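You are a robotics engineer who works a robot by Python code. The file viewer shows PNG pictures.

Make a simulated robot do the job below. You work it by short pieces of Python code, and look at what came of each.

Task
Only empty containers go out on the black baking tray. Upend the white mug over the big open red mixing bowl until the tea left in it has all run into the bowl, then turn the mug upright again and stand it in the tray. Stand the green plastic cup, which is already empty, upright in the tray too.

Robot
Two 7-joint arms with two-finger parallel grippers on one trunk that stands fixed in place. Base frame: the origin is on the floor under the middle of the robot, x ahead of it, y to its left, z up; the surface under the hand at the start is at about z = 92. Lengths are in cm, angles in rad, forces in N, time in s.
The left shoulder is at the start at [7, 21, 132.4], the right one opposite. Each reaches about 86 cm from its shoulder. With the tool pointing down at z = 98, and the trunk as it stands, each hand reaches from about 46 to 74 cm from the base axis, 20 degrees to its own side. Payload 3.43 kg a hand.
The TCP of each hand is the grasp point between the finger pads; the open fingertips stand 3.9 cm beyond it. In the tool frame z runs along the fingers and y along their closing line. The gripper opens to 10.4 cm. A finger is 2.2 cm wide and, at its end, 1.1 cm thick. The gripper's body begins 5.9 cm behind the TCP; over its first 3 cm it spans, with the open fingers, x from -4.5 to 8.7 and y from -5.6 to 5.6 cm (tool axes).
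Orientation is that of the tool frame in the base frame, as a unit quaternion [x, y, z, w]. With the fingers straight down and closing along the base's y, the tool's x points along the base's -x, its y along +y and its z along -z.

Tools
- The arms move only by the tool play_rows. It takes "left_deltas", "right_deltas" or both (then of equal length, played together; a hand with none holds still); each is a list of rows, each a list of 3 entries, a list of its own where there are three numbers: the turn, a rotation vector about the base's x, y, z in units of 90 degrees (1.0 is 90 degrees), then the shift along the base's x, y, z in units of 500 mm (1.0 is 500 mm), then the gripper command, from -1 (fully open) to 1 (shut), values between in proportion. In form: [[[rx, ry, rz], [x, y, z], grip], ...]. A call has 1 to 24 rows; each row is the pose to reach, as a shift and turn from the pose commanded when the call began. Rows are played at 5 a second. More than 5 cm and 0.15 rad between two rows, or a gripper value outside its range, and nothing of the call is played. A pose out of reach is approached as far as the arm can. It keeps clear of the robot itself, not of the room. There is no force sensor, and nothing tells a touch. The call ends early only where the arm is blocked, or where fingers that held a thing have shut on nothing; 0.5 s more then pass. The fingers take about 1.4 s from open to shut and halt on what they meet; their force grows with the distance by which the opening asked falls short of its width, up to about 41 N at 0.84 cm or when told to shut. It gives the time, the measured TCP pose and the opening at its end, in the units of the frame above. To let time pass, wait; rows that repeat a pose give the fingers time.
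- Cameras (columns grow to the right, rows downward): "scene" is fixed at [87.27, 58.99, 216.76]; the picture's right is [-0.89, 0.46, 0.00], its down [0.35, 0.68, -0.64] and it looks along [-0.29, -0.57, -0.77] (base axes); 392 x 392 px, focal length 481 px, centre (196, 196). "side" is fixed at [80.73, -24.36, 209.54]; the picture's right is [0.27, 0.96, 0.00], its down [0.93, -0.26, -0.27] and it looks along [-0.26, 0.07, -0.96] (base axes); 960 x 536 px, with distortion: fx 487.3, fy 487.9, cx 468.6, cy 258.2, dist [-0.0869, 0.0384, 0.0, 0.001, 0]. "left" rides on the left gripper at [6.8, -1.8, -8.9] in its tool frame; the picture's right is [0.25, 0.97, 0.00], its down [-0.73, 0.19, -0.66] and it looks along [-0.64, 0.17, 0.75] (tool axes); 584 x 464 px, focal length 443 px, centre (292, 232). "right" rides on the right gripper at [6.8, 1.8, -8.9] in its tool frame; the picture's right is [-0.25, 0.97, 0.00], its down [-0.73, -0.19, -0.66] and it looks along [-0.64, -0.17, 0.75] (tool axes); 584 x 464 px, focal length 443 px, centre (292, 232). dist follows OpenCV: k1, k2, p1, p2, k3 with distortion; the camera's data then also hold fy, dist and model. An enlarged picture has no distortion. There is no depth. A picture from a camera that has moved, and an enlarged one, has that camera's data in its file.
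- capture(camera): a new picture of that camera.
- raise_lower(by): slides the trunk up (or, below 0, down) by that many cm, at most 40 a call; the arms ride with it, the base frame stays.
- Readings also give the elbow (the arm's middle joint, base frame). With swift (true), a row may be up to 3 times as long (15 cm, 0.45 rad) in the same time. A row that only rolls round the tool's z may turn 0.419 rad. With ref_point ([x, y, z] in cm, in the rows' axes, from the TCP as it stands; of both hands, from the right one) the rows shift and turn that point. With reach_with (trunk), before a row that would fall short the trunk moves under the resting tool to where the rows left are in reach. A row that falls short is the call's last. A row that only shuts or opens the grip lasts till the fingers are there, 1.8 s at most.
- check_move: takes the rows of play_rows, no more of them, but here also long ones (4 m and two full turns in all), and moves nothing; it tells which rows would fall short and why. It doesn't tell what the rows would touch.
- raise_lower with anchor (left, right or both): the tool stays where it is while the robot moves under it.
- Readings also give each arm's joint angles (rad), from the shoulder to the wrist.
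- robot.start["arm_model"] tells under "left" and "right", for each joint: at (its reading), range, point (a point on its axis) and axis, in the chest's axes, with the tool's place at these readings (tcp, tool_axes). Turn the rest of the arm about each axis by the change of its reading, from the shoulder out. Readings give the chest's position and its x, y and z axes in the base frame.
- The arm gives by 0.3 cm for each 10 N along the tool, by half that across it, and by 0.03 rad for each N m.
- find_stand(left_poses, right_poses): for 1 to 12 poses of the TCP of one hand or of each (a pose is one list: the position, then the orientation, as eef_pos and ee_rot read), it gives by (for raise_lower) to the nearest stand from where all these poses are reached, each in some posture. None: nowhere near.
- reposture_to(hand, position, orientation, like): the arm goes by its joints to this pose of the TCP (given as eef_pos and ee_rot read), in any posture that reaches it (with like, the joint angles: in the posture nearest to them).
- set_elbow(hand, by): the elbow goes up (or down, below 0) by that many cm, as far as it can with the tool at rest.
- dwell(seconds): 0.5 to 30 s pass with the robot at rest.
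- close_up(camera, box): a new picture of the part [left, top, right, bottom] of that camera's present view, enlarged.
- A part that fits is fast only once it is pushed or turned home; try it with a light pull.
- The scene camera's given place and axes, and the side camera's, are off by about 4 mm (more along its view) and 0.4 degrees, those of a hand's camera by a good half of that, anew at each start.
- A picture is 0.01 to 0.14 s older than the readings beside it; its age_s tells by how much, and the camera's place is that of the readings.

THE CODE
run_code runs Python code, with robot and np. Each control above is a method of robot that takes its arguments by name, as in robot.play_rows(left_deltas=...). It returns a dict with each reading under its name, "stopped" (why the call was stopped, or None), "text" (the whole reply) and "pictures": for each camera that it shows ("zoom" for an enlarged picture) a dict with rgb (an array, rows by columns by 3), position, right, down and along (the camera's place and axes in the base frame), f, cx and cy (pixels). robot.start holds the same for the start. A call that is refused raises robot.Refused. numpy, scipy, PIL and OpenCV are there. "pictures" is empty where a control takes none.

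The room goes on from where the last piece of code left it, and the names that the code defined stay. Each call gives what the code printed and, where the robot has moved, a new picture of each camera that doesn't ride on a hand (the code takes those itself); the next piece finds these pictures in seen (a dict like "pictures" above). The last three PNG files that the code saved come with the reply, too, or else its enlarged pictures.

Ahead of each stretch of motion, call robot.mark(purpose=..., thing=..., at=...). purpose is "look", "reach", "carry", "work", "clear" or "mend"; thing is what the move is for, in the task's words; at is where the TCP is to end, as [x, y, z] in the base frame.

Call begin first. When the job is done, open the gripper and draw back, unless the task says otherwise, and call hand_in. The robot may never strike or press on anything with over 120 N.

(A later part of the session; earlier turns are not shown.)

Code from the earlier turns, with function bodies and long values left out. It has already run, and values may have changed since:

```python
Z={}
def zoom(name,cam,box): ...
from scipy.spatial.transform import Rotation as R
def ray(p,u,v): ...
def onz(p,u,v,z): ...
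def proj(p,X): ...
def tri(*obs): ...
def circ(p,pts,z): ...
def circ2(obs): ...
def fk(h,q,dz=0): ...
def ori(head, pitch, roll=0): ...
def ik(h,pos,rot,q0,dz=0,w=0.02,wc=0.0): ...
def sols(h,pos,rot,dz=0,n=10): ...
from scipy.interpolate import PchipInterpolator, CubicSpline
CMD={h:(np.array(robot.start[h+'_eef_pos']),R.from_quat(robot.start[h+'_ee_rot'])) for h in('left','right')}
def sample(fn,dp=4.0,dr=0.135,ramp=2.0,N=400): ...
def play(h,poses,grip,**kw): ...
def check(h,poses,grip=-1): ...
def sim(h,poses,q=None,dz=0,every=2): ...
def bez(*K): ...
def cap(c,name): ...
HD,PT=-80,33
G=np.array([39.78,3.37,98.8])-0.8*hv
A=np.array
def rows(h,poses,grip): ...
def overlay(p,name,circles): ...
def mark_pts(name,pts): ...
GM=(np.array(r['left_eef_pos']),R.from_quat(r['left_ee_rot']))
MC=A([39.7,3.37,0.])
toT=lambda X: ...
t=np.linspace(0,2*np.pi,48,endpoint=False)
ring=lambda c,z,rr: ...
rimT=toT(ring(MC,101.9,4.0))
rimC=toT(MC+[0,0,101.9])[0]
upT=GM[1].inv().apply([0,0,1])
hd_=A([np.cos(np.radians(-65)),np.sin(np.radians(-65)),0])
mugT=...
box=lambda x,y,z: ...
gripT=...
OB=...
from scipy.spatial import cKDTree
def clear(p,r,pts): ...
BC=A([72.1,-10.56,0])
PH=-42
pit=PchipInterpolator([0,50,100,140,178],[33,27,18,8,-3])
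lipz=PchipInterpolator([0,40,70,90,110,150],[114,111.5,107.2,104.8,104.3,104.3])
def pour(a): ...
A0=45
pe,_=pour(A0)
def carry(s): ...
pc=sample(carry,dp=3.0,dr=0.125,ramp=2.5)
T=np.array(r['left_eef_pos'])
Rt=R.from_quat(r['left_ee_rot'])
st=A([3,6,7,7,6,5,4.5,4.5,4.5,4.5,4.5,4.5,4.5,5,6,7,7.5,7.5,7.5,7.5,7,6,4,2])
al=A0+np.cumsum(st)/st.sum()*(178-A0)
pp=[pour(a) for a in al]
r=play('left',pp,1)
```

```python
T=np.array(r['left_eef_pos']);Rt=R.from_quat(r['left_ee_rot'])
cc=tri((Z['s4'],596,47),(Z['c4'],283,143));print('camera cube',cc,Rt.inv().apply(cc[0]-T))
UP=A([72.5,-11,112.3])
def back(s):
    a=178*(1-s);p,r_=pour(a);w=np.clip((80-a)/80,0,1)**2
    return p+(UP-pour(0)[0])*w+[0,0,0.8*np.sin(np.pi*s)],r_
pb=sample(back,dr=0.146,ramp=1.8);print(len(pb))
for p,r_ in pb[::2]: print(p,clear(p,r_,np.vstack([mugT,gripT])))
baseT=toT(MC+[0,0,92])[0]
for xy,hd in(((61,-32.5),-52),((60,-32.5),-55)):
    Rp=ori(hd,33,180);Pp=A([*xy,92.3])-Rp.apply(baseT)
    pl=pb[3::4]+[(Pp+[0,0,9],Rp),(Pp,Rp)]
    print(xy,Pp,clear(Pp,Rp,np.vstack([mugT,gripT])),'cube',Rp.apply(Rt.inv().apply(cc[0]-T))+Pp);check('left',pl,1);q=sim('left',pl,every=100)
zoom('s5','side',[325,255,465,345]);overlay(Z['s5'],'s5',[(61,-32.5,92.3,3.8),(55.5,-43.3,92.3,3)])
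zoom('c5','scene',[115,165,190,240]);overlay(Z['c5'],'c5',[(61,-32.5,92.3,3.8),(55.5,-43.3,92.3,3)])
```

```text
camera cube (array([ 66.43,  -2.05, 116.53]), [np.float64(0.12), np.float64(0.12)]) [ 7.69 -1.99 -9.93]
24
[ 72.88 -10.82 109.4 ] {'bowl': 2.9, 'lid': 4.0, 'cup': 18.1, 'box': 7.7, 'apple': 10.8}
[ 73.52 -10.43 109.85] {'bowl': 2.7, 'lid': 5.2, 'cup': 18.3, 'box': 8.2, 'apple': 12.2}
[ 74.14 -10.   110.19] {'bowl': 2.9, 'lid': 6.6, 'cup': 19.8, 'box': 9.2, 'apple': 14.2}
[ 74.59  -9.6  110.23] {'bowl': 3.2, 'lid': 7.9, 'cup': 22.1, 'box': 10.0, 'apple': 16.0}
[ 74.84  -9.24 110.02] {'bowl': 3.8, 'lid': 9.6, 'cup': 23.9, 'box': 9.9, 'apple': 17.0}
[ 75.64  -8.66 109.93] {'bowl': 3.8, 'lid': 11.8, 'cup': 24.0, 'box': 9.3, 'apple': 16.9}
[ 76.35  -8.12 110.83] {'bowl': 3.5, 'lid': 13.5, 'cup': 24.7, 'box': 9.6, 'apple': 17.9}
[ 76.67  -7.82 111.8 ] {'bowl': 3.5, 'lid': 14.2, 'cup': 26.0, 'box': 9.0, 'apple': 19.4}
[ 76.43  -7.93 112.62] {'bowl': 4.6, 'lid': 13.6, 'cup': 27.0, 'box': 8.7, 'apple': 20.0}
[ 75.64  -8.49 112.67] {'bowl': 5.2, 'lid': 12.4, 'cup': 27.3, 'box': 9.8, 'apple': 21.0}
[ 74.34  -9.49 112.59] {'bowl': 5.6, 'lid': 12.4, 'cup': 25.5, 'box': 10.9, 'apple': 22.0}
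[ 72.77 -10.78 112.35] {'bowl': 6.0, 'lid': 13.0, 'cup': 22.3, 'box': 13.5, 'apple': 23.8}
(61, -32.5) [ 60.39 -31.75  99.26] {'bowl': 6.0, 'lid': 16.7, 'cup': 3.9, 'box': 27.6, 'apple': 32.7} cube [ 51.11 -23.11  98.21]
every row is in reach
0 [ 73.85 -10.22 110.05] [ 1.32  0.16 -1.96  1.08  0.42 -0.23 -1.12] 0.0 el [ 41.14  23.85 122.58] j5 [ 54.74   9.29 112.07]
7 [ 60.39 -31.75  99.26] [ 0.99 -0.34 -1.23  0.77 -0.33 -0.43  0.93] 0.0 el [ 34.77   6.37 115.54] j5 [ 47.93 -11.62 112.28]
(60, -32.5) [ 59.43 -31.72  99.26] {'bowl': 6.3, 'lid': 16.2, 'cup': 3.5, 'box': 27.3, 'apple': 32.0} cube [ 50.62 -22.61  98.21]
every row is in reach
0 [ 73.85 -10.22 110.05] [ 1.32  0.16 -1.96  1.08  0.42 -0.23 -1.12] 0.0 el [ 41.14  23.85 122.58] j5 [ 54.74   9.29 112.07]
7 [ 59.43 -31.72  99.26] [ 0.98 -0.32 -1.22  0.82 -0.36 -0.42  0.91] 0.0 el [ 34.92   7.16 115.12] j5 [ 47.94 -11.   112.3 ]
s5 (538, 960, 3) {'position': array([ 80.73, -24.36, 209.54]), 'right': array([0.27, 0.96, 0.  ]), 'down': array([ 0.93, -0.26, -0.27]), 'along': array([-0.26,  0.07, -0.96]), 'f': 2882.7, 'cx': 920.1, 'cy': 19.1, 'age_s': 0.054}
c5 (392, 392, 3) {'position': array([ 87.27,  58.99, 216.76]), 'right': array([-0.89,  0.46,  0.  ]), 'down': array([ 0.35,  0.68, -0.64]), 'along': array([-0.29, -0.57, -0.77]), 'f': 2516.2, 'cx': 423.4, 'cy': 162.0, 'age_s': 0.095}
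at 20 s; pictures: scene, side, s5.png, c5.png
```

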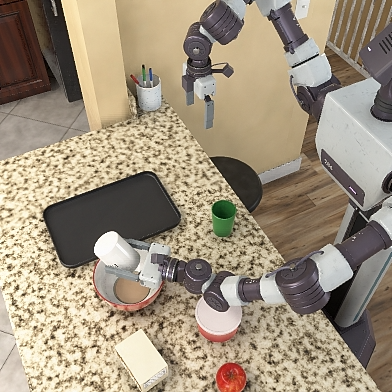

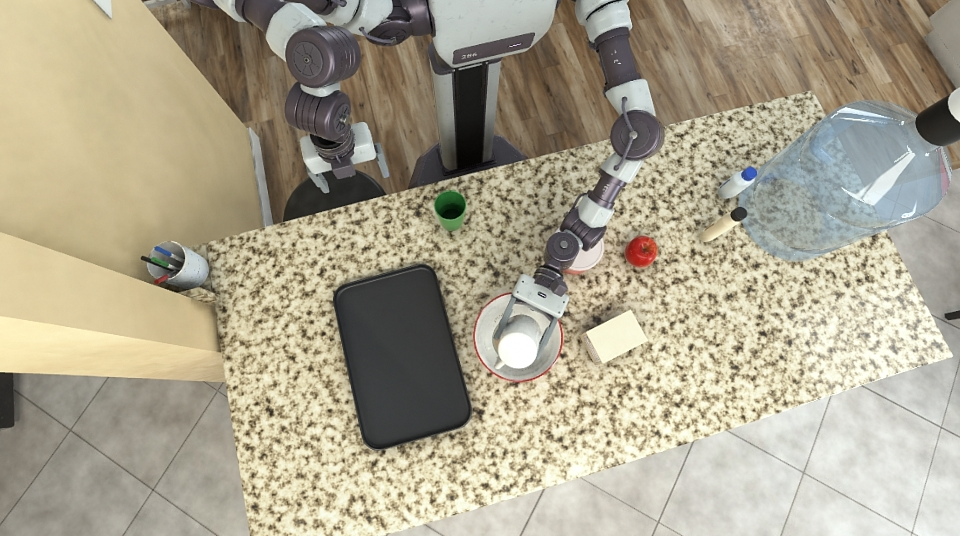

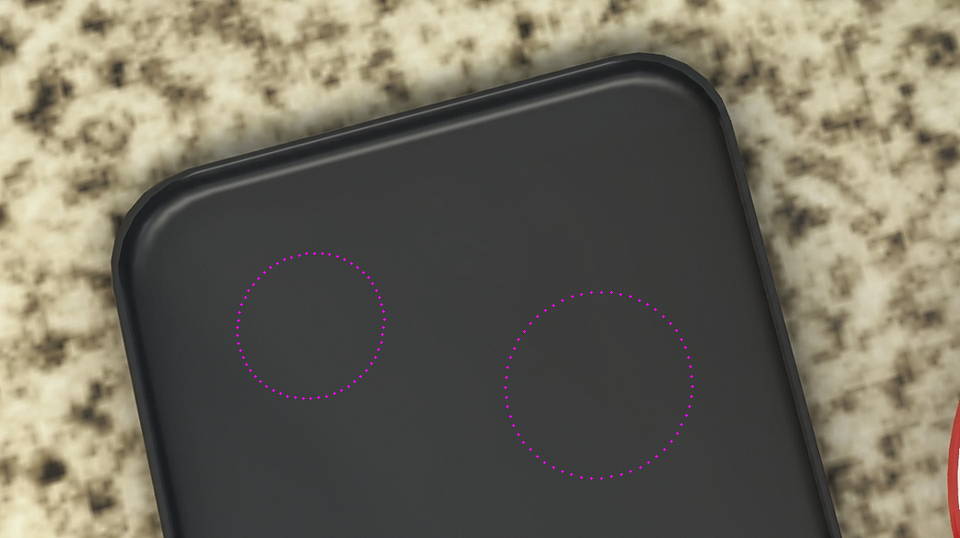

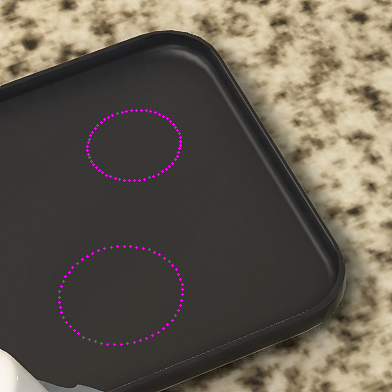

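```python
robot.mark(purpose='work',thing='white mug',at=UP.tolist())
r=play('left',pb,1)
zoom('s6','side',[465,285,575,385]);zoom('c6','scene',[70,205,190,325]);p=cap('left','l6')
```

```text
t: 25.3
left_eef_pos: [72.34, -10.69, 112.24]
left_ee_rot: [0.316, 0.82, -0.172, 0.445]
left_grip_width: 7.88
left_joint angles: [1.171, 0.093, -0.932, 1.152, -0.754, -0.55, 1.162]
left_elbow: [40.44, 21.85, 120.0]
right_eef_pos: [38.09, -34.79, 129.9]
right_ee_rot: [0.0, 1.0, 0.001, 0.0]
right_grip_width: 10.4
right_joint angles: [-0.204, 2.381, 0.506, 2.075, -1.272, 0.764, 2.496]
right_elbow: [15.04, -44.33, 158.08]
left joints allow a turn about the tool's z of: [5.411, -2.443]
trunk travel left (down, up): [-81.9, 12.1]
chest position: [0.53, -0.19, 132.47]
chest axes: [[1.0, 0.0, -0.0043], [0.0, 1.0, 0.0015], [0.0043, -0.0015, 1.0]]
err [-0.16  0.31 -0.06] [-0.  0. -0.]
s6 (538, 960, 3) {'position': array([ 80.73, -24.36, 209.54]), 'right': array([0.27, 0.96, 0.  ]), 'down': array([ 0.93, -0.26, -0.27]), 'along': array([-0.26,  0.07, -0.96]), 'f': 2592.7, 'cx': 204.1, 'cy': -142.7, 'age_s': 0.064}
c6 (392, 392, 3) {'position': array([ 87.27,  58.99, 216.76]), 'right': array([-0.89,  0.46,  0.  ]), 'down': array([ 0.35,  0.68, -0.64]), 'along': array([-0.29, -0.57, -0.77]), 'f': 1572.6, 'cx': 411.6, 'cy': -29.4, 'age_s': 0.039}
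at 25 s; pictures: scene, side, s6.png, c6.png, l6.png
```

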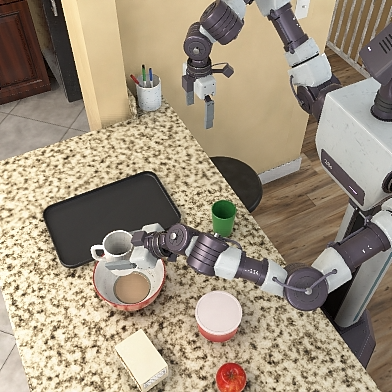

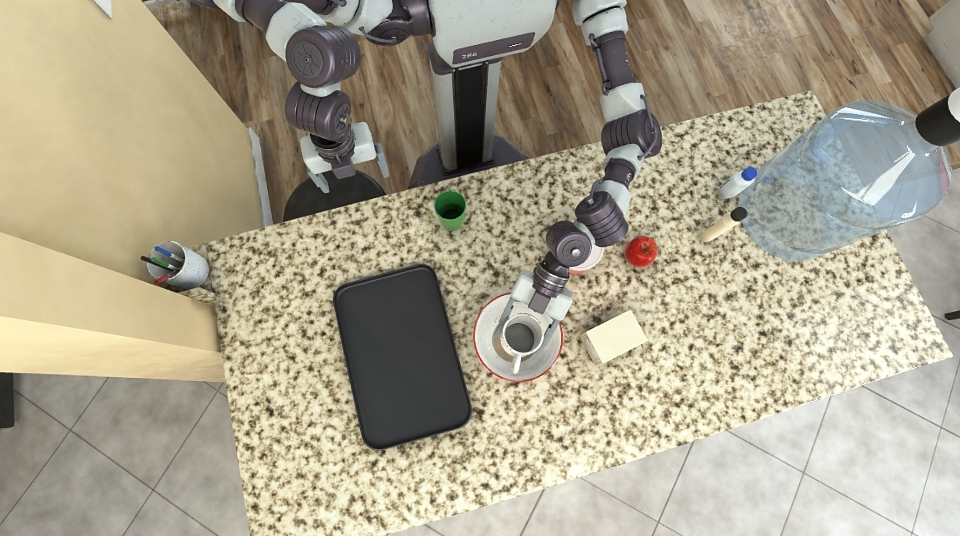

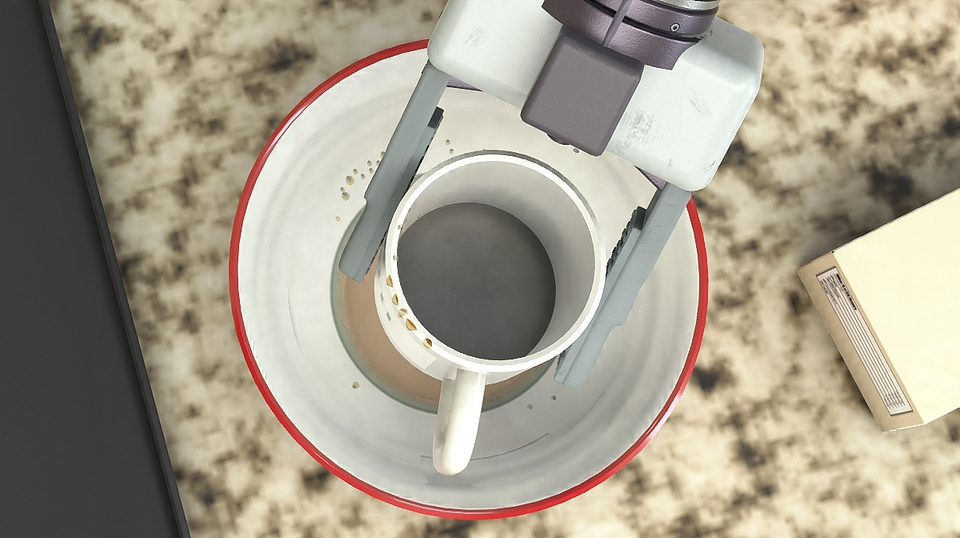

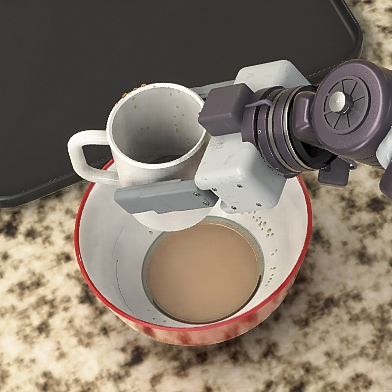

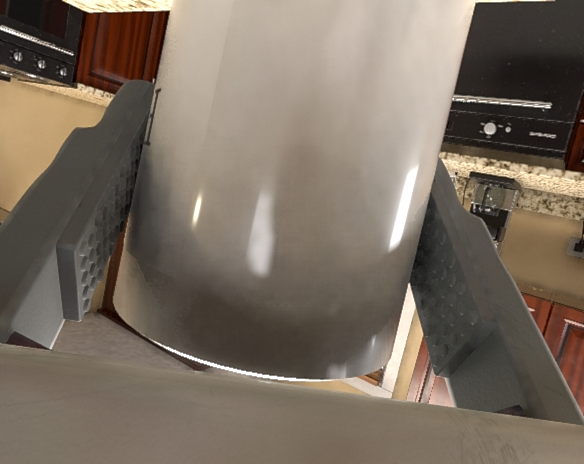

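```python
HP=-54;Rp=ori(HP,33,180);Pp=A([61,-32.3,92.3])-Rp.apply(baseT);Pp[2]=99.0
P1=Pp+[0,0,0.7]
pt_=sample(bez([*UP,PH,33,180],[65,-26,113,-50,33,180],[*(Pp+[0,0,13]),HP,33,180],[*(Pp+[0,0,7]),HP,33,180],[*P1,HP,33,180]),dp=3.5,ramp=2.5)
pt_=pt_+[(Pp+[0,0,0.25],Rp),(Pp,Rp)]
cl=[clear(p,r_,np.vstack([mugT,gripT])) for p,r_ in pt_];mn={k:min(c[k] for c in cl) for k in OB};print(len(pt_),mn)
txt=robot.check_move(left_deltas=rows('left',pt_,1))['text'];print(txt)
if 'every row' in txt and min(mn.values())>2.5:
    robot.mark(purpose='carry',thing='white mug',at=Pp.tolist())
    r=play('left',pt_,1)
    T=np.array(r['left_eef_pos']);Rt=R.from_quat(r['left_ee_rot']);print('base',Rt.apply(baseT)+T,'up',Rt.apply(upT))
    zoom('s7','side',[350,255,470,355]);zoom('c7','scene',[105,165,185,245]);p=cap('left','l7')
```

```text
14 {'bowl': 4.1, 'lid': 13.2, 'cup': 3.8, 'box': 14.5, 'apple': 24.7}
every row is in reach
t: 28.5
left_eef_pos: [60.18, -31.28, 99.26]
left_ee_rot: [0.401, 0.782, -0.218, 0.425]
left_grip_width: 7.88
left_joint angles: [0.99, -0.295, -1.229, 0.85, -0.363, -0.435, 0.937]
left_elbow: [35.47, 7.95, 115.14]
right_eef_pos: [38.08, -34.75, 129.85]
right_ee_rot: [0.0, 1.0, 0.001, 0.0]
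right_grip_width: 10.4
right_joint angles: [-0.208, 2.384, 0.51, 2.073, -1.271, 0.766, 2.499]
right_elbow: [15.06, -44.2, 158.04]
left joints allow a turn about the tool's z of: [5.061, -0.349]
trunk travel left (down, up): [-81.9, 12.1]
chest position: [0.34, -0.34, 132.42]
chest axes: [[1.0, 0.0, -0.0029], [0.0, 1.0, 0.002], [0.0029, -0.002, 1.0]]
err [-0.23  0.25  0.26] [-0.   -0.   -0.01]
base [ 60.76 -32.06  92.3 ] up [-0.  0.  1.]
s7 (538, 960, 3) {'position': array([ 80.73, -24.36, 209.54]), 'right': array([0.27, 0.96, 0.  ]), 'down': array([ 0.93, -0.26, -0.27]), 'along': array([-0.26,  0.07, -0.96]), 'f': 2599.5, 'cx': 795.4, 'cy': 17.2, 'age_s': 0.087}
c7 (392, 392, 3) {'position': array([ 87.27,  58.99, 216.76]), 'right': array([-0.89,  0.46,  0.  ]), 'down': array([ 0.35,  0.68, -0.64]), 'along': array([-0.29, -0.57, -0.77]), 'f': 2358.9, 'cx': 445.9, 'cy': 151.9, 'age_s': 0.062}
at 28 s; pictures: scene, side, s7.png, c7.png, l7.png
```

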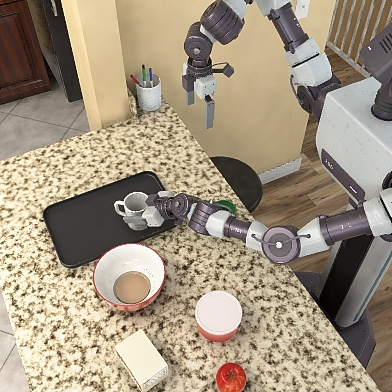

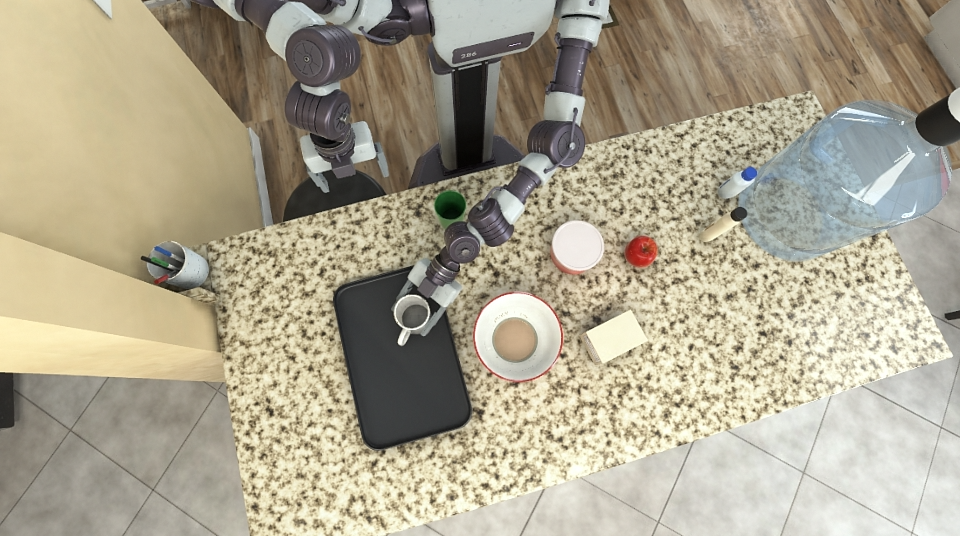

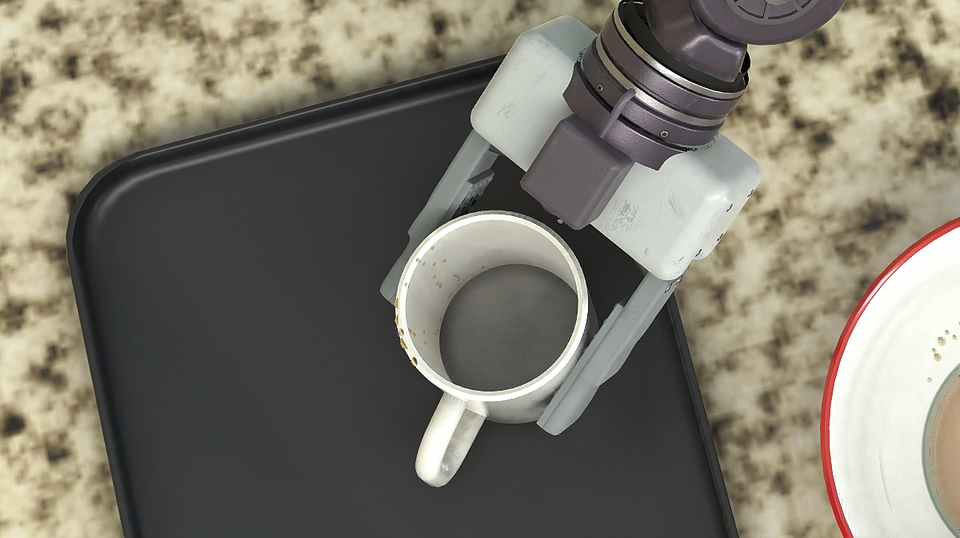

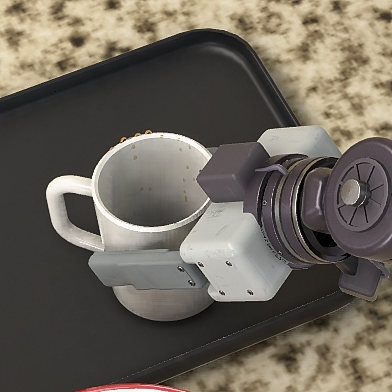

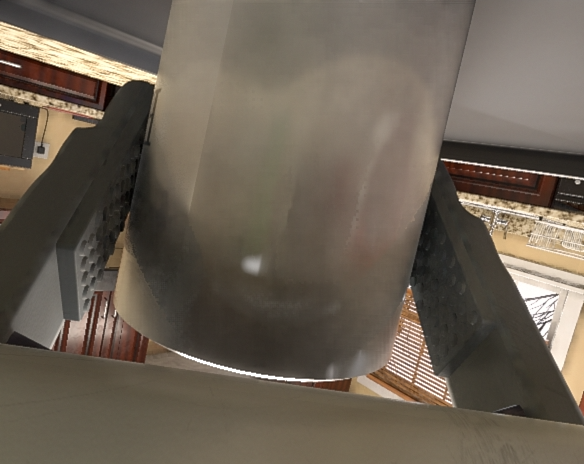

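```python
zp=Rp.apply([0,0,1]);LR=A([53,6,120.])
pr=sample(bez([*Pp,HP,33,180],[*(Pp-10*zp+[0,0,5]),HP,33,180],[*(Pp-13*zp+[0,0,12]),HP,33,180],[*LR,HP,33,180]),dp=4.2,ramp=2.5)
cl=[clear(p,r_,gripT) for p,r_ in pr];mn={k:min(c[k] for c in cl) for k in OB};print(len(pr),mn)
txt=robot.check_move(left_deltas=rows('left',pr,-1))['text'];print(txt)
if 'every row' in txt and min(mn.values())>2.5:
    robot.mark(purpose='clear',thing='white mug',at=LR.tolist())
    r=play('left',[(Pp,Rp)]+pr,-1)
    zoom('s8','side',[325,175,495,355])
HC,PC=68,45
Rc=ori(HC,PC,180);hc=A([np.cos(np.radians(HC)),np.sin(np.radians(HC)),0])
GC=A([38.58,-17.15,100.1])-0.8*hc;PREC=GC-7*hc+[0,0,7.5]
p0=CMD['right'][0]
pcu=sample(bez([*p0,0,90,180],[38,-33,118,45,60,180],[*PREC,HC,PC,180]))
print(len(pcu));q=sim('right',pcu+[(GC,Rc),(GC+[2,-3,8],Rc),(A([55,-43.8,107]),ori(45,PC,180)),(A([55,-43.8,100.4]),ori(45,PC,180))],every=1)
check('right',pcu+[(GC,Rc),(GC+[2,-3,8],Rc),(A([55,-43.8,107]),ori(45,PC,180)),(A([55,-43.8,100.4]),ori(45,PC,180))])
```

```text
14 {'bowl': 5.5, 'lid': 15.6, 'cup': 2.9, 'box': 22.2, 'apple': 20.6}
every row is in reach
t: 32.7
left_eef_pos: [52.83, 6.17, 119.94]
left_ee_rot: [0.401, 0.782, -0.218, 0.425]
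left_grip_width: 10.4
left_joint angles: [1.168, 0.742, -0.805, 2.171, -1.171, -0.295, 1.785]
left_elbow: [33.35, 43.41, 123.4]
right_eef_pos: [38.02, -34.6, 129.82]
right_ee_rot: [0.0, 1.0, 0.001, 0.0]
right_grip_width: 10.4
right_joint angles: [-0.208, 2.382, 0.504, 2.068, -1.272, 0.764, 2.491]
right_elbow: [15.14, -44.45, 157.93]
left joints allow a turn about the tool's z of: [4.712, -1.222]
trunk travel left (down, up): [-81.9, 12.1]
chest position: [0.45, -0.03, 132.36]
chest axes: [[1.0, 0.0001, -0.0032], [-0.0001, 1.0, 0.0003], [0.0032, -0.0003, 1.0]]
err [-0.17  0.17 -0.06] [-0.   -0.   -0.01]
s8 (538, 960, 3) {'position': array([ 80.73, -24.36, 209.54]), 'right': array([0.27, 0.96, 0.  ]), 'down': array([ 0.93, -0.26, -0.27]), 'along': array([-0.26,  0.07, -0.96]), 'f': 1441.4, 'cx': 655.7, 'cy': 248.2, 'age_s': 0.08}
13
0 [ 38.01 -34.58 129.42] [-0.21  2.38  0.48  2.08 -1.23  0.74  2.48] 0.0 el [ 15.13 -44.32 158.04] j5 [ 33.44 -31.6  154.89]
1 [ 38.   -34.38 128.18] [-0.19  2.34  0.47  2.15 -1.18  0.66  2.47] 0.0 el [ 14.41 -45.4  157.24] j5 [ 32.23 -32.07 153.76]
2 [ 37.96 -34.03 126.49] [-0.16  2.28  0.46  2.23 -1.13  0.56  2.42] 0.0 el [ 13.61 -47.   155.8 ] j5 [ 30.77 -32.88 152.13]
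3 [ 37.9  -33.6  124.75] [-0.14  2.21  0.43  2.3  -1.08  0.47  2.36] 0.0 el [ 12.89 -48.64 154.03] j5 [ 29.49 -33.88 150.33]
4 [ 37.8  -33.06 122.95] [-0.13  2.13  0.4   2.36 -1.04  0.38  2.27] 0.0 el [ 12.25 -50.31 151.88] j5 [ 28.42 -35.04 148.34]
5 [ 37.67 -32.4  121.09] [-0.11  2.05  0.35  2.41 -1.01  0.29  2.16] 0.0 el [ 11.67 -51.95 149.31] j5 [ 27.58 -36.33 146.13]
6 [ 37.5  -31.61 119.15] [-0.09  1.96  0.3   2.44 -0.97  0.22  2.03] 0.0 el [ 11.14 -53.49 146.27] j5 [ 26.97 -37.69 143.68]
7 [ 37.28 -30.66 117.12] [-0.07  1.85  0.23  2.46 -0.95  0.17  1.88] 0.0 el [ 10.66 -54.83 142.74] j5 [ 26.6  -39.03 140.97]
8 [ 37.   -29.51 114.98] [-0.04  1.74  0.16  2.46 -0.93  0.14  1.72] 0.0 el [ 10.25 -55.84 138.71] j5 [ 26.48 -40.24 137.97]
9 [ 36.65 -28.13 112.7 ] [-0.03  1.6   0.12  2.45 -0.96  0.12  1.54] 0.01 el [ 10.03 -56.4  133.63] j5 [ 26.59 -41.18 134.69]
10 [ 36.21 -26.45 110.26] [-0.08  1.52  0.07  2.42 -0.91  0.12  1.36] 0.0 el [  9.87 -56.38 130.54] j5 [ 26.99 -41.77 131.13]
11 [ 35.81 -24.94 108.29] [-0.    1.42 -0.05  2.39 -0.92  0.13  1.23] 0.0 el [  9.99 -56.02 127.11] j5 [ 27.45 -41.85 128.27]
12 [ 35.66 -24.38 107.6 ] [ 0.02  1.4  -0.09  2.38 -0.91  0.13  1.19] 0.0 el [ 10.1  -55.88 126.29] j5 [ 27.64 -41.8  127.28]
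13 [ 38.28 -17.89 100.1 ] [ 0.28  1.04 -0.42  2.27 -1.08 -0.15  1.09] 0.0 el [ 14.93 -50.86 114.81] j5 [ 31.81 -36.6  119.13]
14 [ 40.28 -20.89 108.1 ] [ 0.51  1.17 -0.4   2.3  -1.16  0.06  1.28] 0.0 el [ 16.8  -53.11 120.72] j5 [ 32.63 -38.68 127.64]
15 [ 55.  -43.8 107. ] [ 0.78  1.21 -0.58  1.39 -1.17  0.24  0.84] 0.01 el [ 18.81 -53.49 124.11] j5 [ 40.99 -55.91 127.15]
16 [ 55.  -43.8 100.4] [ 0.68  1.16 -0.64  1.31 -1.03  0.25  0.76] 0.0 el [ 18.85 -52.76 121.7 ] j5 [ 41.14 -55.81 120.67]
every row is in reach
at 33 s; pictures: scene, side, s8.png
```

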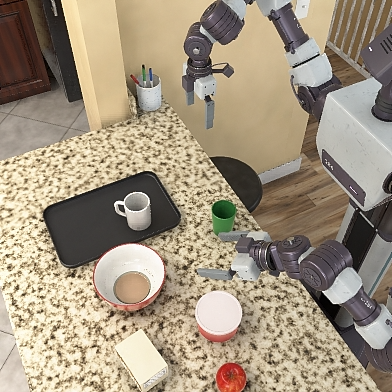

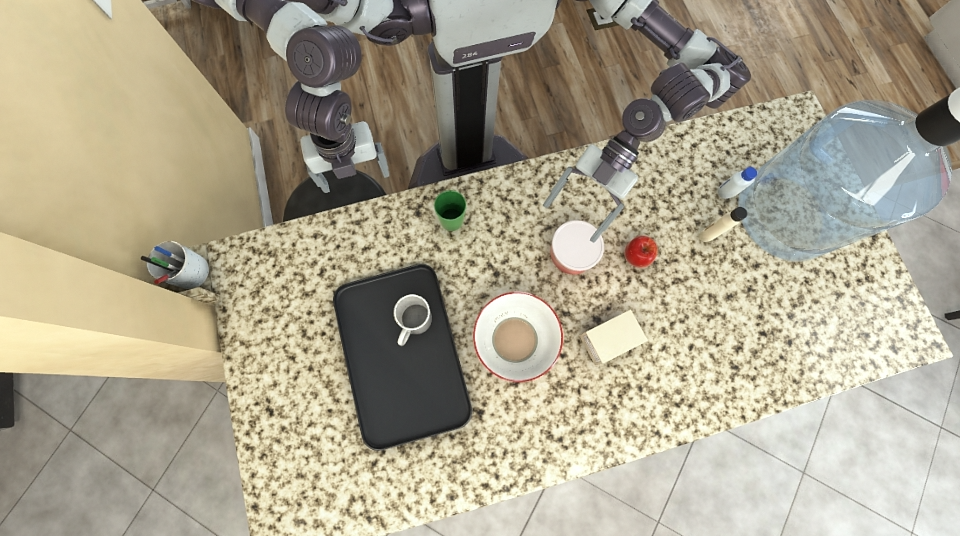

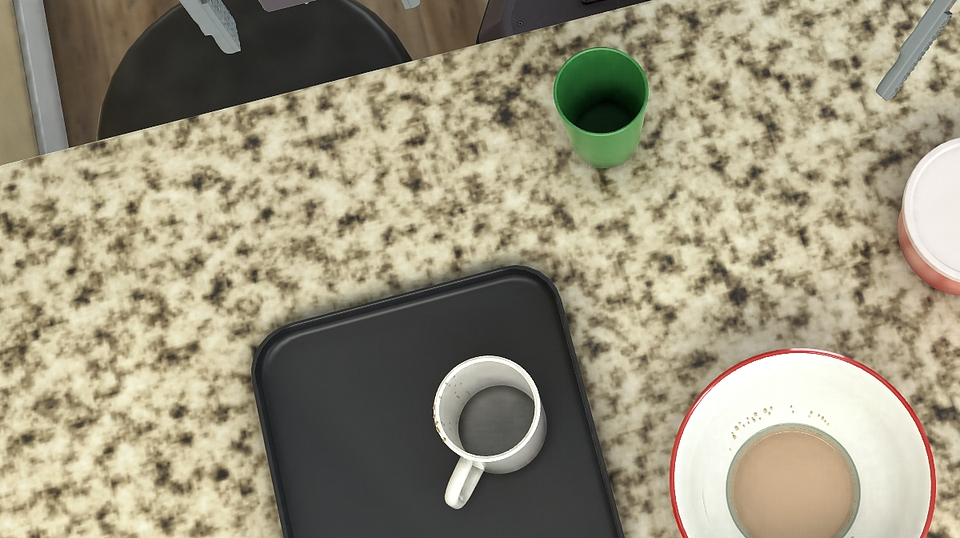

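```python
print('cup now',circ(Z['s8'],[(602,46),(553,91),(650,90),(601,135)],102.46))
robot.mark(purpose='reach',thing='green plastic cup',at=GC.tolist())
r=play('right',pcu,-1)
T=np.array(r['right_eef_pos']);Rt=R.from_quat(r['right_ee_rot'])
tips=[T+Rt.apply([sx*0.9,sy*5.21,3.9]) for sx in(-1,1) for sy in(-1,1)]
p=cap('right','r1');mark_pts('r1',list(ring([38.58,-17.15],102.46,3.8)[::4])+tips)
zoom('s9','side',[375,160,495,260]);mark_pts('s9',tips)
```

```text
cup now (array([ 38.64, -17.16,   3.82]), np.float64(0.04))
t: 36.1
left_eef_pos: [52.61, 6.13, 119.9]
left_ee_rot: [0.401, 0.782, -0.218, 0.424]
left_grip_width: 10.4
left_joint angles: [1.164, 0.74, -0.805, 2.166, -1.168, -0.298, 1.778]
left_elbow: [33.23, 43.21, 123.31]
right_eef_pos: [35.73, -24.42, 107.4]
right_ee_rot: [-0.516, 0.766, 0.214, 0.318]
right_grip_width: 10.4
right_joint angles: [-0.531, 1.688, 0.166, 2.388, -0.51, 0.11, 1.175]
right_elbow: [12.08, -56.54, 135.06]
right joints allow a turn about the tool's z of: [1.745, -4.189]
trunk travel left (down, up): [-81.9, 12.1]
chest position: [0.38, -0.09, 132.49]
chest axes: [[1.0, 0.0, -0.0031], [0.0, 1.0, 0.0008], [0.0031, -0.0008, 1.0]]
err [ 0.07 -0.04 -0.2 ] [ 0. -0. -0.]
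[[234.84 138.72]
 [266.18 141.35]
 [302.96 137.2 ]
 [339.58 127.25]
 [370.3  112.61]
 [387.81  95.27]
 [383.36  79.11]
 [351.48  70.34]
 [299.21  74.43]
 [248.    90.58]
 [218.4  111.22]
 [216.03 128.52]
 [150.08 184.93]
 [454.7  115.22]
 [124.85 140.91]
 [453.5   58.98]]
s9 (538, 960, 3) {'position': array([ 80.73, -24.36, 209.54]), 'right': array([0.27, 0.96, 0.  ]), 'down': array([ 0.93, -0.26, -0.27]), 'along': array([-0.26,  0.07, -0.96]), 'f': 2604.0, 'cx': 661.1, 'cy': 527.7, 'age_s': 0.087}
[[442.02 321.14]
 [474.81  96.79]
 [415.1  328.09]
 [448.16 106.05]]
at 36 s; pictures: scene, side, r1.png, s9.png
```

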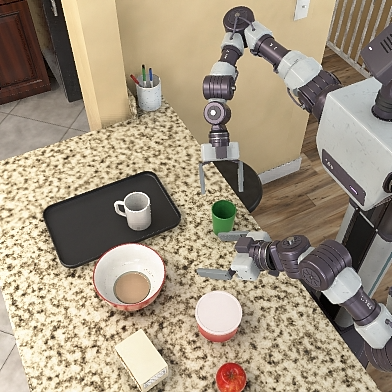

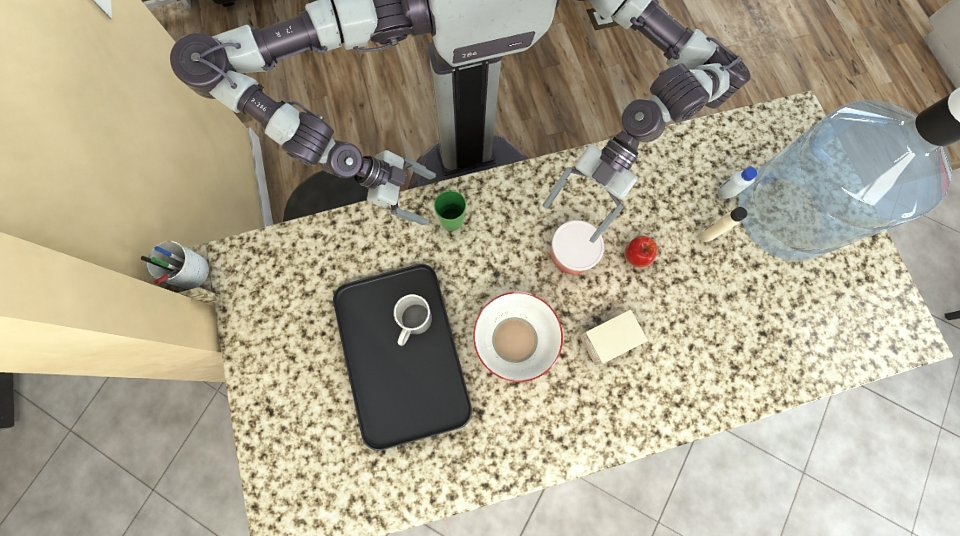

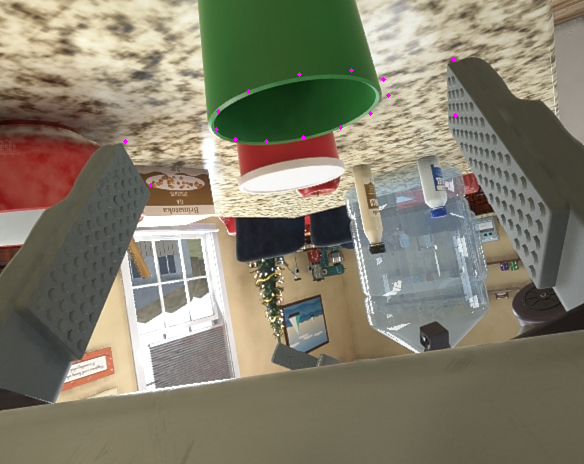

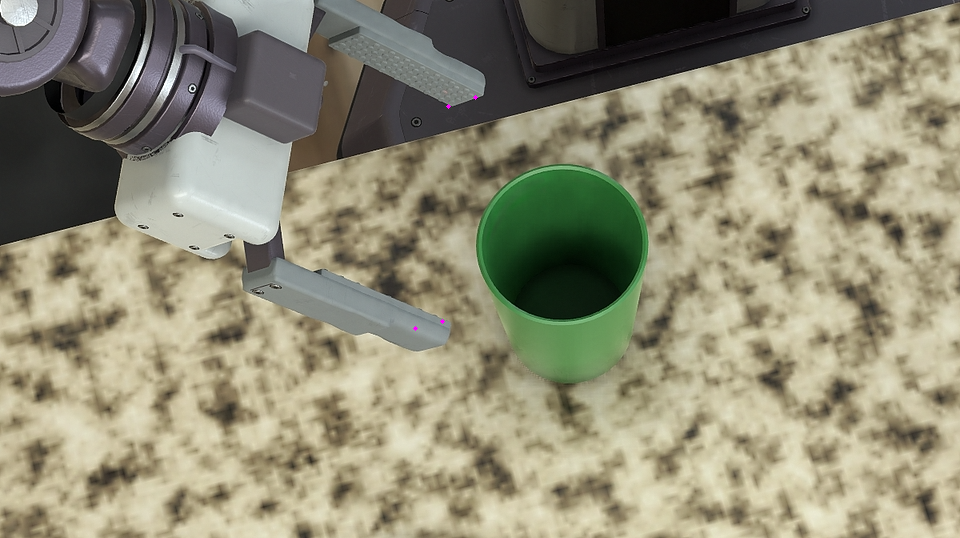

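```python
GC=GC+[0.05,0,0.1]
robot.mark(purpose='reach',thing='green plastic cup',at=GC.tolist())
pa=sample(bez([*PREC,HC,PC,180],[*GC,HC,PC,180]),dp=2.5)
gC=1-2*6.85/10.4
r=play('right',pa+[pa[-1]],[-1]*len(pa)+[gC])
GCm=(np.array(r['right_eef_pos']),R.from_quat(r['right_ee_rot']))
zoom('s10','side',[385,160,505,260]);zoom('c10','scene',[182,170,262,250]);p=cap('right','r2')
```

```text
t: 39.9
left_eef_pos: [52.63, 6.17, 119.92]
left_ee_rot: [0.401, 0.782, -0.219, 0.425]
left_grip_width: 10.4
left_joint angles: [1.166, 0.74, -0.805, 2.169, -1.171, -0.297, 1.784]
left_elbow: [33.23, 43.21, 123.31]
right_eef_pos: [38.2, -18.01, 100.39]
right_ee_rot: [-0.516, 0.766, 0.215, 0.317]
right_grip_width: 7.36
right_joint angles: [-1.154, 2.281, 0.129, 2.3, 0.304, -0.141, 1.155]
right_elbow: [29.82, -47.77, 139.08]
right joints allow a turn about the tool's z of: [1.745, -4.189]
trunk travel left (down, up): [-81.9, 12.1]
chest position: [0.55, -0.03, 132.27]
chest axes: [[1.0, 0.0, -0.0037], [0.0, 1.0, 0.0004], [0.0037, -0.0004, 1.0]]
err [-0.13 -0.12  0.19] [ 0.  0. -0.]
s10 (538, 960, 3) {'position': array([ 80.73, -24.36, 209.54]), 'right': array([0.27, 0.96, 0.  ]), 'down': array([ 0.93, -0.26, -0.27]), 'along': array([-0.26,  0.07, -0.96]), 'f': 2606.3, 'cx': 607.2, 'cy': 527.7, 'age_s': 0.094}
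c10 (392, 392, 3) {'position': array([ 87.27,  58.99, 216.76]), 'right': array([-0.89,  0.46,  0.  ]), 'down': array([ 0.35,  0.68, -0.64]), 'along': array([-0.29, -0.57, -0.77]), 'f': 2358.9, 'cx': 68.6, 'cy': 127.4, 'age_s': 0.069}
at 40 s; pictures: scene, side, s10.png, c10.png, r2.png
```

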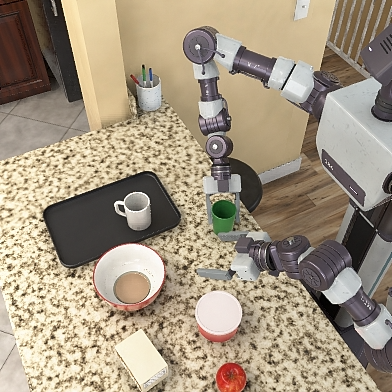

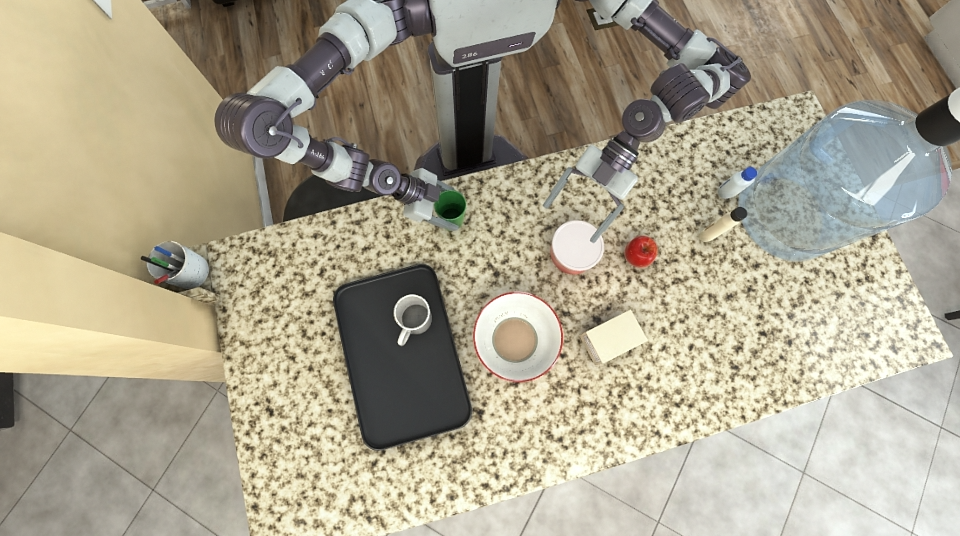

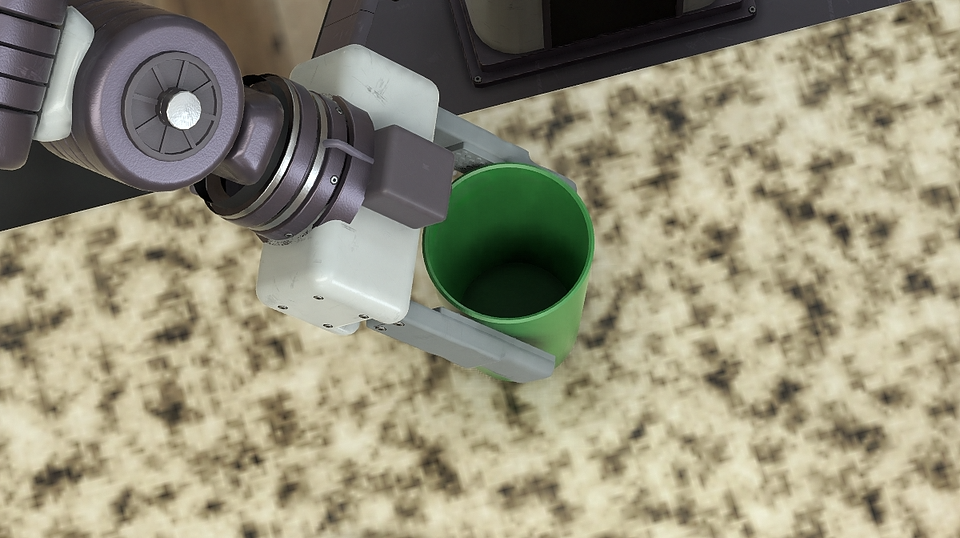

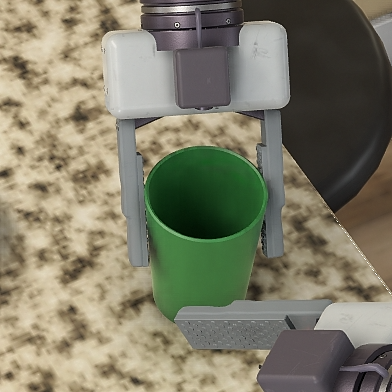

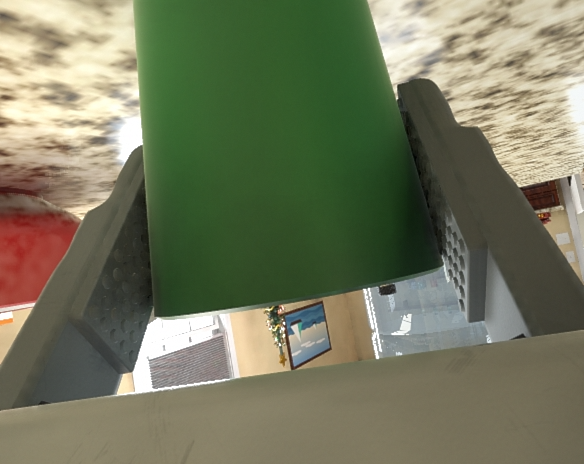

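```python
CC=A([38.6,-17.15,0]);toC=lambda X:GCm[1].inv().apply(np.atleast_2d(X)-GCm[0])
cupT=toC(np.vstack([ring(CC,z,3+0.8*(z-92)/10.46) for z in np.linspace(92,102.46,5)]));cbT=toC(CC+[0,0,92])[0];crT=toC(ring(CC,102.46,3.8))
OB.pop('cup');OB['mug']=Rp.apply(mugT)+A([60.18,-31.28,99.26])
OB['trayrim']=np.vstack([np.c_[np.full(30,48.3),np.linspace(-50.4,-24.6,30),np.full(30,93.8)],np.c_[np.linspace(48,88,40),np.full(40,-50.2),np.full(40,93.8)],np.c_[np.linspace(48,88,40),np.full(40,-24.8),np.full(40,93.8)]])
gripR=gripT*[1,-1,1]
HQ=52;Rq=ori(HQ,PC,180);Pq=A([55.5,-43.1,92.3])-Rq.apply(cbT);Pq[2]=GCm[0][2]+0.12
pq=sample(bez([*GC,HC,PC,180],[*(GC+[0,0,9]),HC,PC,180],[43,-35,108,60,PC,180],[*(Pq+[0,0,9]),HQ,PC,180],[*(Pq+[0,0,0.7]),HQ,PC,180]),dp=3.5,ramp=2.5)+[(Pq+[0,0,0.25],Rq),(Pq,Rq)]
cl=[clear(p,r_,np.vstack([cupT,gripR])) for p,r_ in pq];mn={k:min(c[k] for c in cl) for k in OB};print(len(pq),mn)
txt=robot.check_move(right_deltas=rows('right',pq,gC))['text'];print(txt);q=sim('right',pq,every=3)
if 'every row' in txt and min(mn.values())>2.0:
    robot.mark(purpose='carry',thing='green plastic cup',at=Pq.tolist())
    r=play('right',pq,gC)
    T=np.array(r['right_eef_pos']);Rt=R.from_quat(r['right_ee_rot']);print('base',Rt.apply(cbT)+T)
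    zoom('s11','side',[320,255,440,355]);zoom('c11','scene',[95,150,185,240]);p=cap('right','r3')
    mark_pts('s11',(Rt.apply(crT)+T)[::6])
```

```text
16 {'bowl': 17.4, 'lid': 21.5, 'box': 34.9, 'apple': 40.4, 'mug': 4.4, 'trayrim': 4.0}
right hand would fall short: row 15, 16 (row 15: joint 1 at its end (1 is at the shoulder); short by 0.7 cm and 0.0 rad; another posture of the arm reaches the last pose; with reach_with the robot looks for a place from which the rows are in reach)
0 [ 38.34 -17.93 100.86] [-1.14  2.27  0.15  2.29  0.27 -0.12  1.17] 0.0 el [ 29.36 -47.78 139.36] j5 [ 31.77 -36.49 120.02]
3 [ 40.36 -23.28 106.26] [-0.79  2.13  0.03  2.27  0.07  0.08  1.26] 0.0 el [ 22.49 -51.04 143.49] j5 [ 31.76 -40.58 125.83]
6 [ 44.87 -31.8  107.75] [-0.63  2.02 -0.03  2.03 -0.03  0.34  1.29] 0.0 el [ 18.59 -52.87 143.11] j5 [ 33.56 -46.83 127.41]
9 [ 50.63 -39.63 106.91] [-0.8   2.02  0.09  1.69 -0.    0.54  1.33] 0.0 el [ 20.26 -52.85 141.05] j5 [ 37.24 -52.31 126.27]
12 [ 54.84 -43.78 101.86] [-1.15  2.14  0.11  1.37  0.37  0.6   1.54] 0.22 el [ 26.01 -50.6  137.61] j5 [ 39.99 -55.52 120.65]
15 [ 54.87 -43.8  100.51] [-1.15  2.15  0.08  1.4   0.39  0.57  1.54] 1.15 el [ 26.16 -50.5  137.67] j5 [ 39.59 -55.25 120.23]
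at 40 s; pictures: scene, side
```

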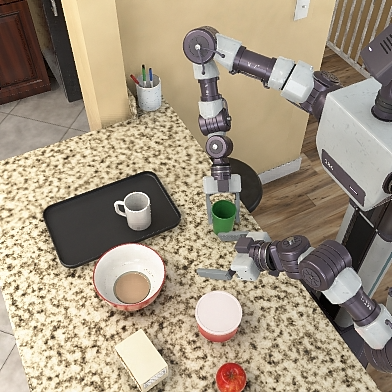

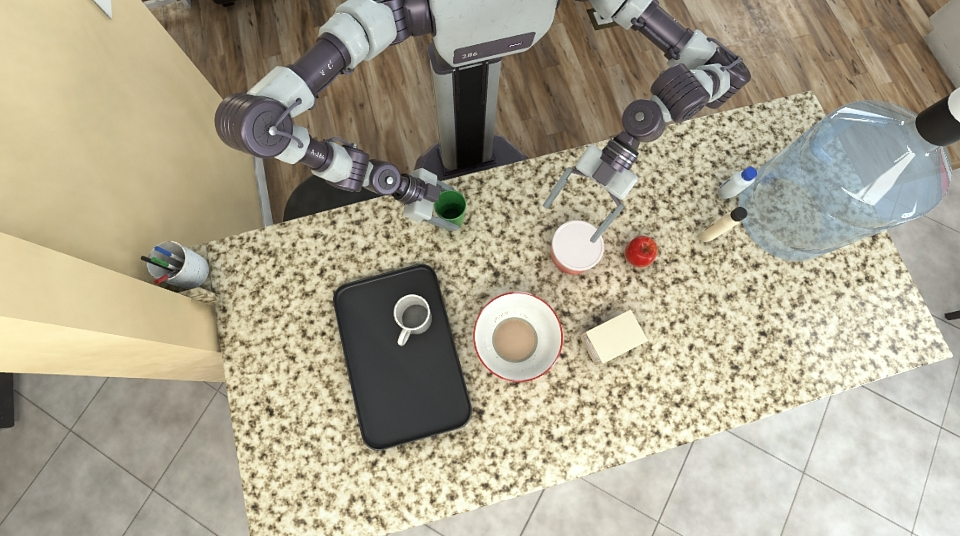

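```python
def cuppath(HQ,xy=(55.5,-43.1)):
    Rq=ori(HQ,PC,180);Pq=A([*xy,92.3])-Rq.apply(cbT);Pq[2]=GCm[0][2]+0.12
    return Pq,Rq,sample(bez([*GC,HC,PC,180],[*(GC+[0,0,9]),HC,PC,180],[45,-35,108,(HC+HQ)/2,PC,180],[*(Pq+[0,0,9]),HQ,PC,180],[*(Pq+[0,0,0.7]),HQ,PC,180]),dp=3.5,ramp=2.5)+[(Pq+[0,0,0.25],Rq),(Pq,Rq)]
for HQ in(10,20,30,40,68,80):
    Pq,Rq,pq=cuppath(HQ)
    cl=[clear(p,r_,np.vstack([cupT,gripR])) for p,r_ in pq];mn={k:min(c[k] for c in cl) for k in ('mug','trayrim')}
    print(HQ,len(pq),mn);check('right',pq+[(Pq-[0,0,1],Rq),(Pq-[0,0,2],Rq)],gC);q=sim('right',pq,every=100)
```

```text
10 16 {'mug': 1.8, 'trayrim': 3.3}
every row is in reach
0 [ 38.34 -17.93 100.84] [-1.14  2.27  0.15  2.29  0.27 -0.13  1.17] 0.0 el [ 29.37 -47.78 139.34] j5 [ 31.77 -36.49 120.01]
15 [ 54.56 -43.2  100.51] [-1.06  2.06  0.17  1.81  0.12 -0.25  1.89] 0.0 el [ 23.39 -52.01 138.3 ] j5 [ 36.27 -48.21 120.22]
20 16 {'mug': 2.4, 'trayrim': 3.5}
every row is in reach
0 [ 38.34 -17.93 100.85] [-1.14  2.27  0.15  2.29  0.27 -0.13  1.17] 0.0 el [ 29.37 -47.78 139.35] j5 [ 31.77 -36.49 120.01]
15 [ 54.59 -43.36 100.51] [-1.06  2.04  0.17  1.72  0.16 -0.04  1.75] 0.0 el [ 22.92 -52.32 137.89] j5 [ 36.46 -50.29 120.01]
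30 16 {'mug': 3.3, 'trayrim': 3.9}
every row is in reach
0 [ 38.34 -17.93 100.85] [-1.14  2.27  0.15  2.29  0.27 -0.12  1.17] 0.0 el [ 29.37 -47.78 139.35] j5 [ 31.77 -36.49 120.02]
15 [ 54.65 -43.51 100.51] [-1.09  2.04  0.18  1.62  0.19  0.17  1.64] 0.0 el [ 23.16 -52.27 137.45] j5 [ 37.19 -52.15 119.84]
40 16 {'mug': 4.2, 'trayrim': 4.0}
right hand would fall short: row 18 (row 18: joint 1 at its end (1 is at the shoulder); short by 0.9 cm and 0.0 rad; another posture of the arm reaches the last pose; with reach_with the robot looks for a place from which the rows are in reach)
0 [ 38.34 -17.93 100.85] [-1.14  2.27  0.15  2.29  0.27 -0.12  1.17] 0.0 el [ 29.37 -47.78 139.35] j5 [ 31.77 -36.49 120.02]
15 [ 54.74 -43.65 100.51] [-1.15  2.06  0.2   1.51  0.23  0.37  1.55] 0.0 el [ 23.97 -51.93 136.86] j5 [ 38.37 -53.78 119.64]
68 16 {'mug': 3.4, 'trayrim': 3.6}
right hand would fall short: row 12, 13, 14, 15, 16, 17, 18 (row 12: joint 1 at its end (1 is at the shoulder); short by 0.8 cm and 0.0 rad; another posture of the arm reaches the last pose; with reach_with the robot looks for a place from which the rows are in reach)
0 [ 38.34 -17.93 100.86] [-1.14  2.27  0.15  2.29  0.27 -0.12  1.17] 0.0 el [ 29.37 -47.77 139.36] j5 [ 31.78 -36.49 120.03]
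15 [ 55.09 -43.95 100.51] [-1.15  2.17  0.12  1.32  0.31  0.8   1.34] 3.36 el [ 26.74 -50.06 137.94] j5 [ 41.47 -55.68 121.86]
80 16 {'mug': 3.0, 'trayrim': 3.2}
right hand would fall short: row 12, 13, 14, 15, 16, 17, 18 (row 12: joint 1 at its end (1 is at the shoulder); short by 2.8 cm and 0.017 rad; another posture of the arm reaches the last pose; with reach_with the robot looks for a place from which the rows are in reach)
0 [ 38.34 -17.93 100.86] [-1.14  2.27  0.15  2.29  0.27 -0.12  1.17] 0.0 el [ 29.36 -47.77 139.37] j5 [ 31.78 -36.49 120.03]
15 [ 55.27 -44.01 100.51] [-1.15  2.2   0.15  1.27  0.24  0.94  1.17] 5.02 el [ 27.61 -49.37 138.34] j5 [ 43.13 -55.36 123.16]
at 40 s; pictures: scene, side
```

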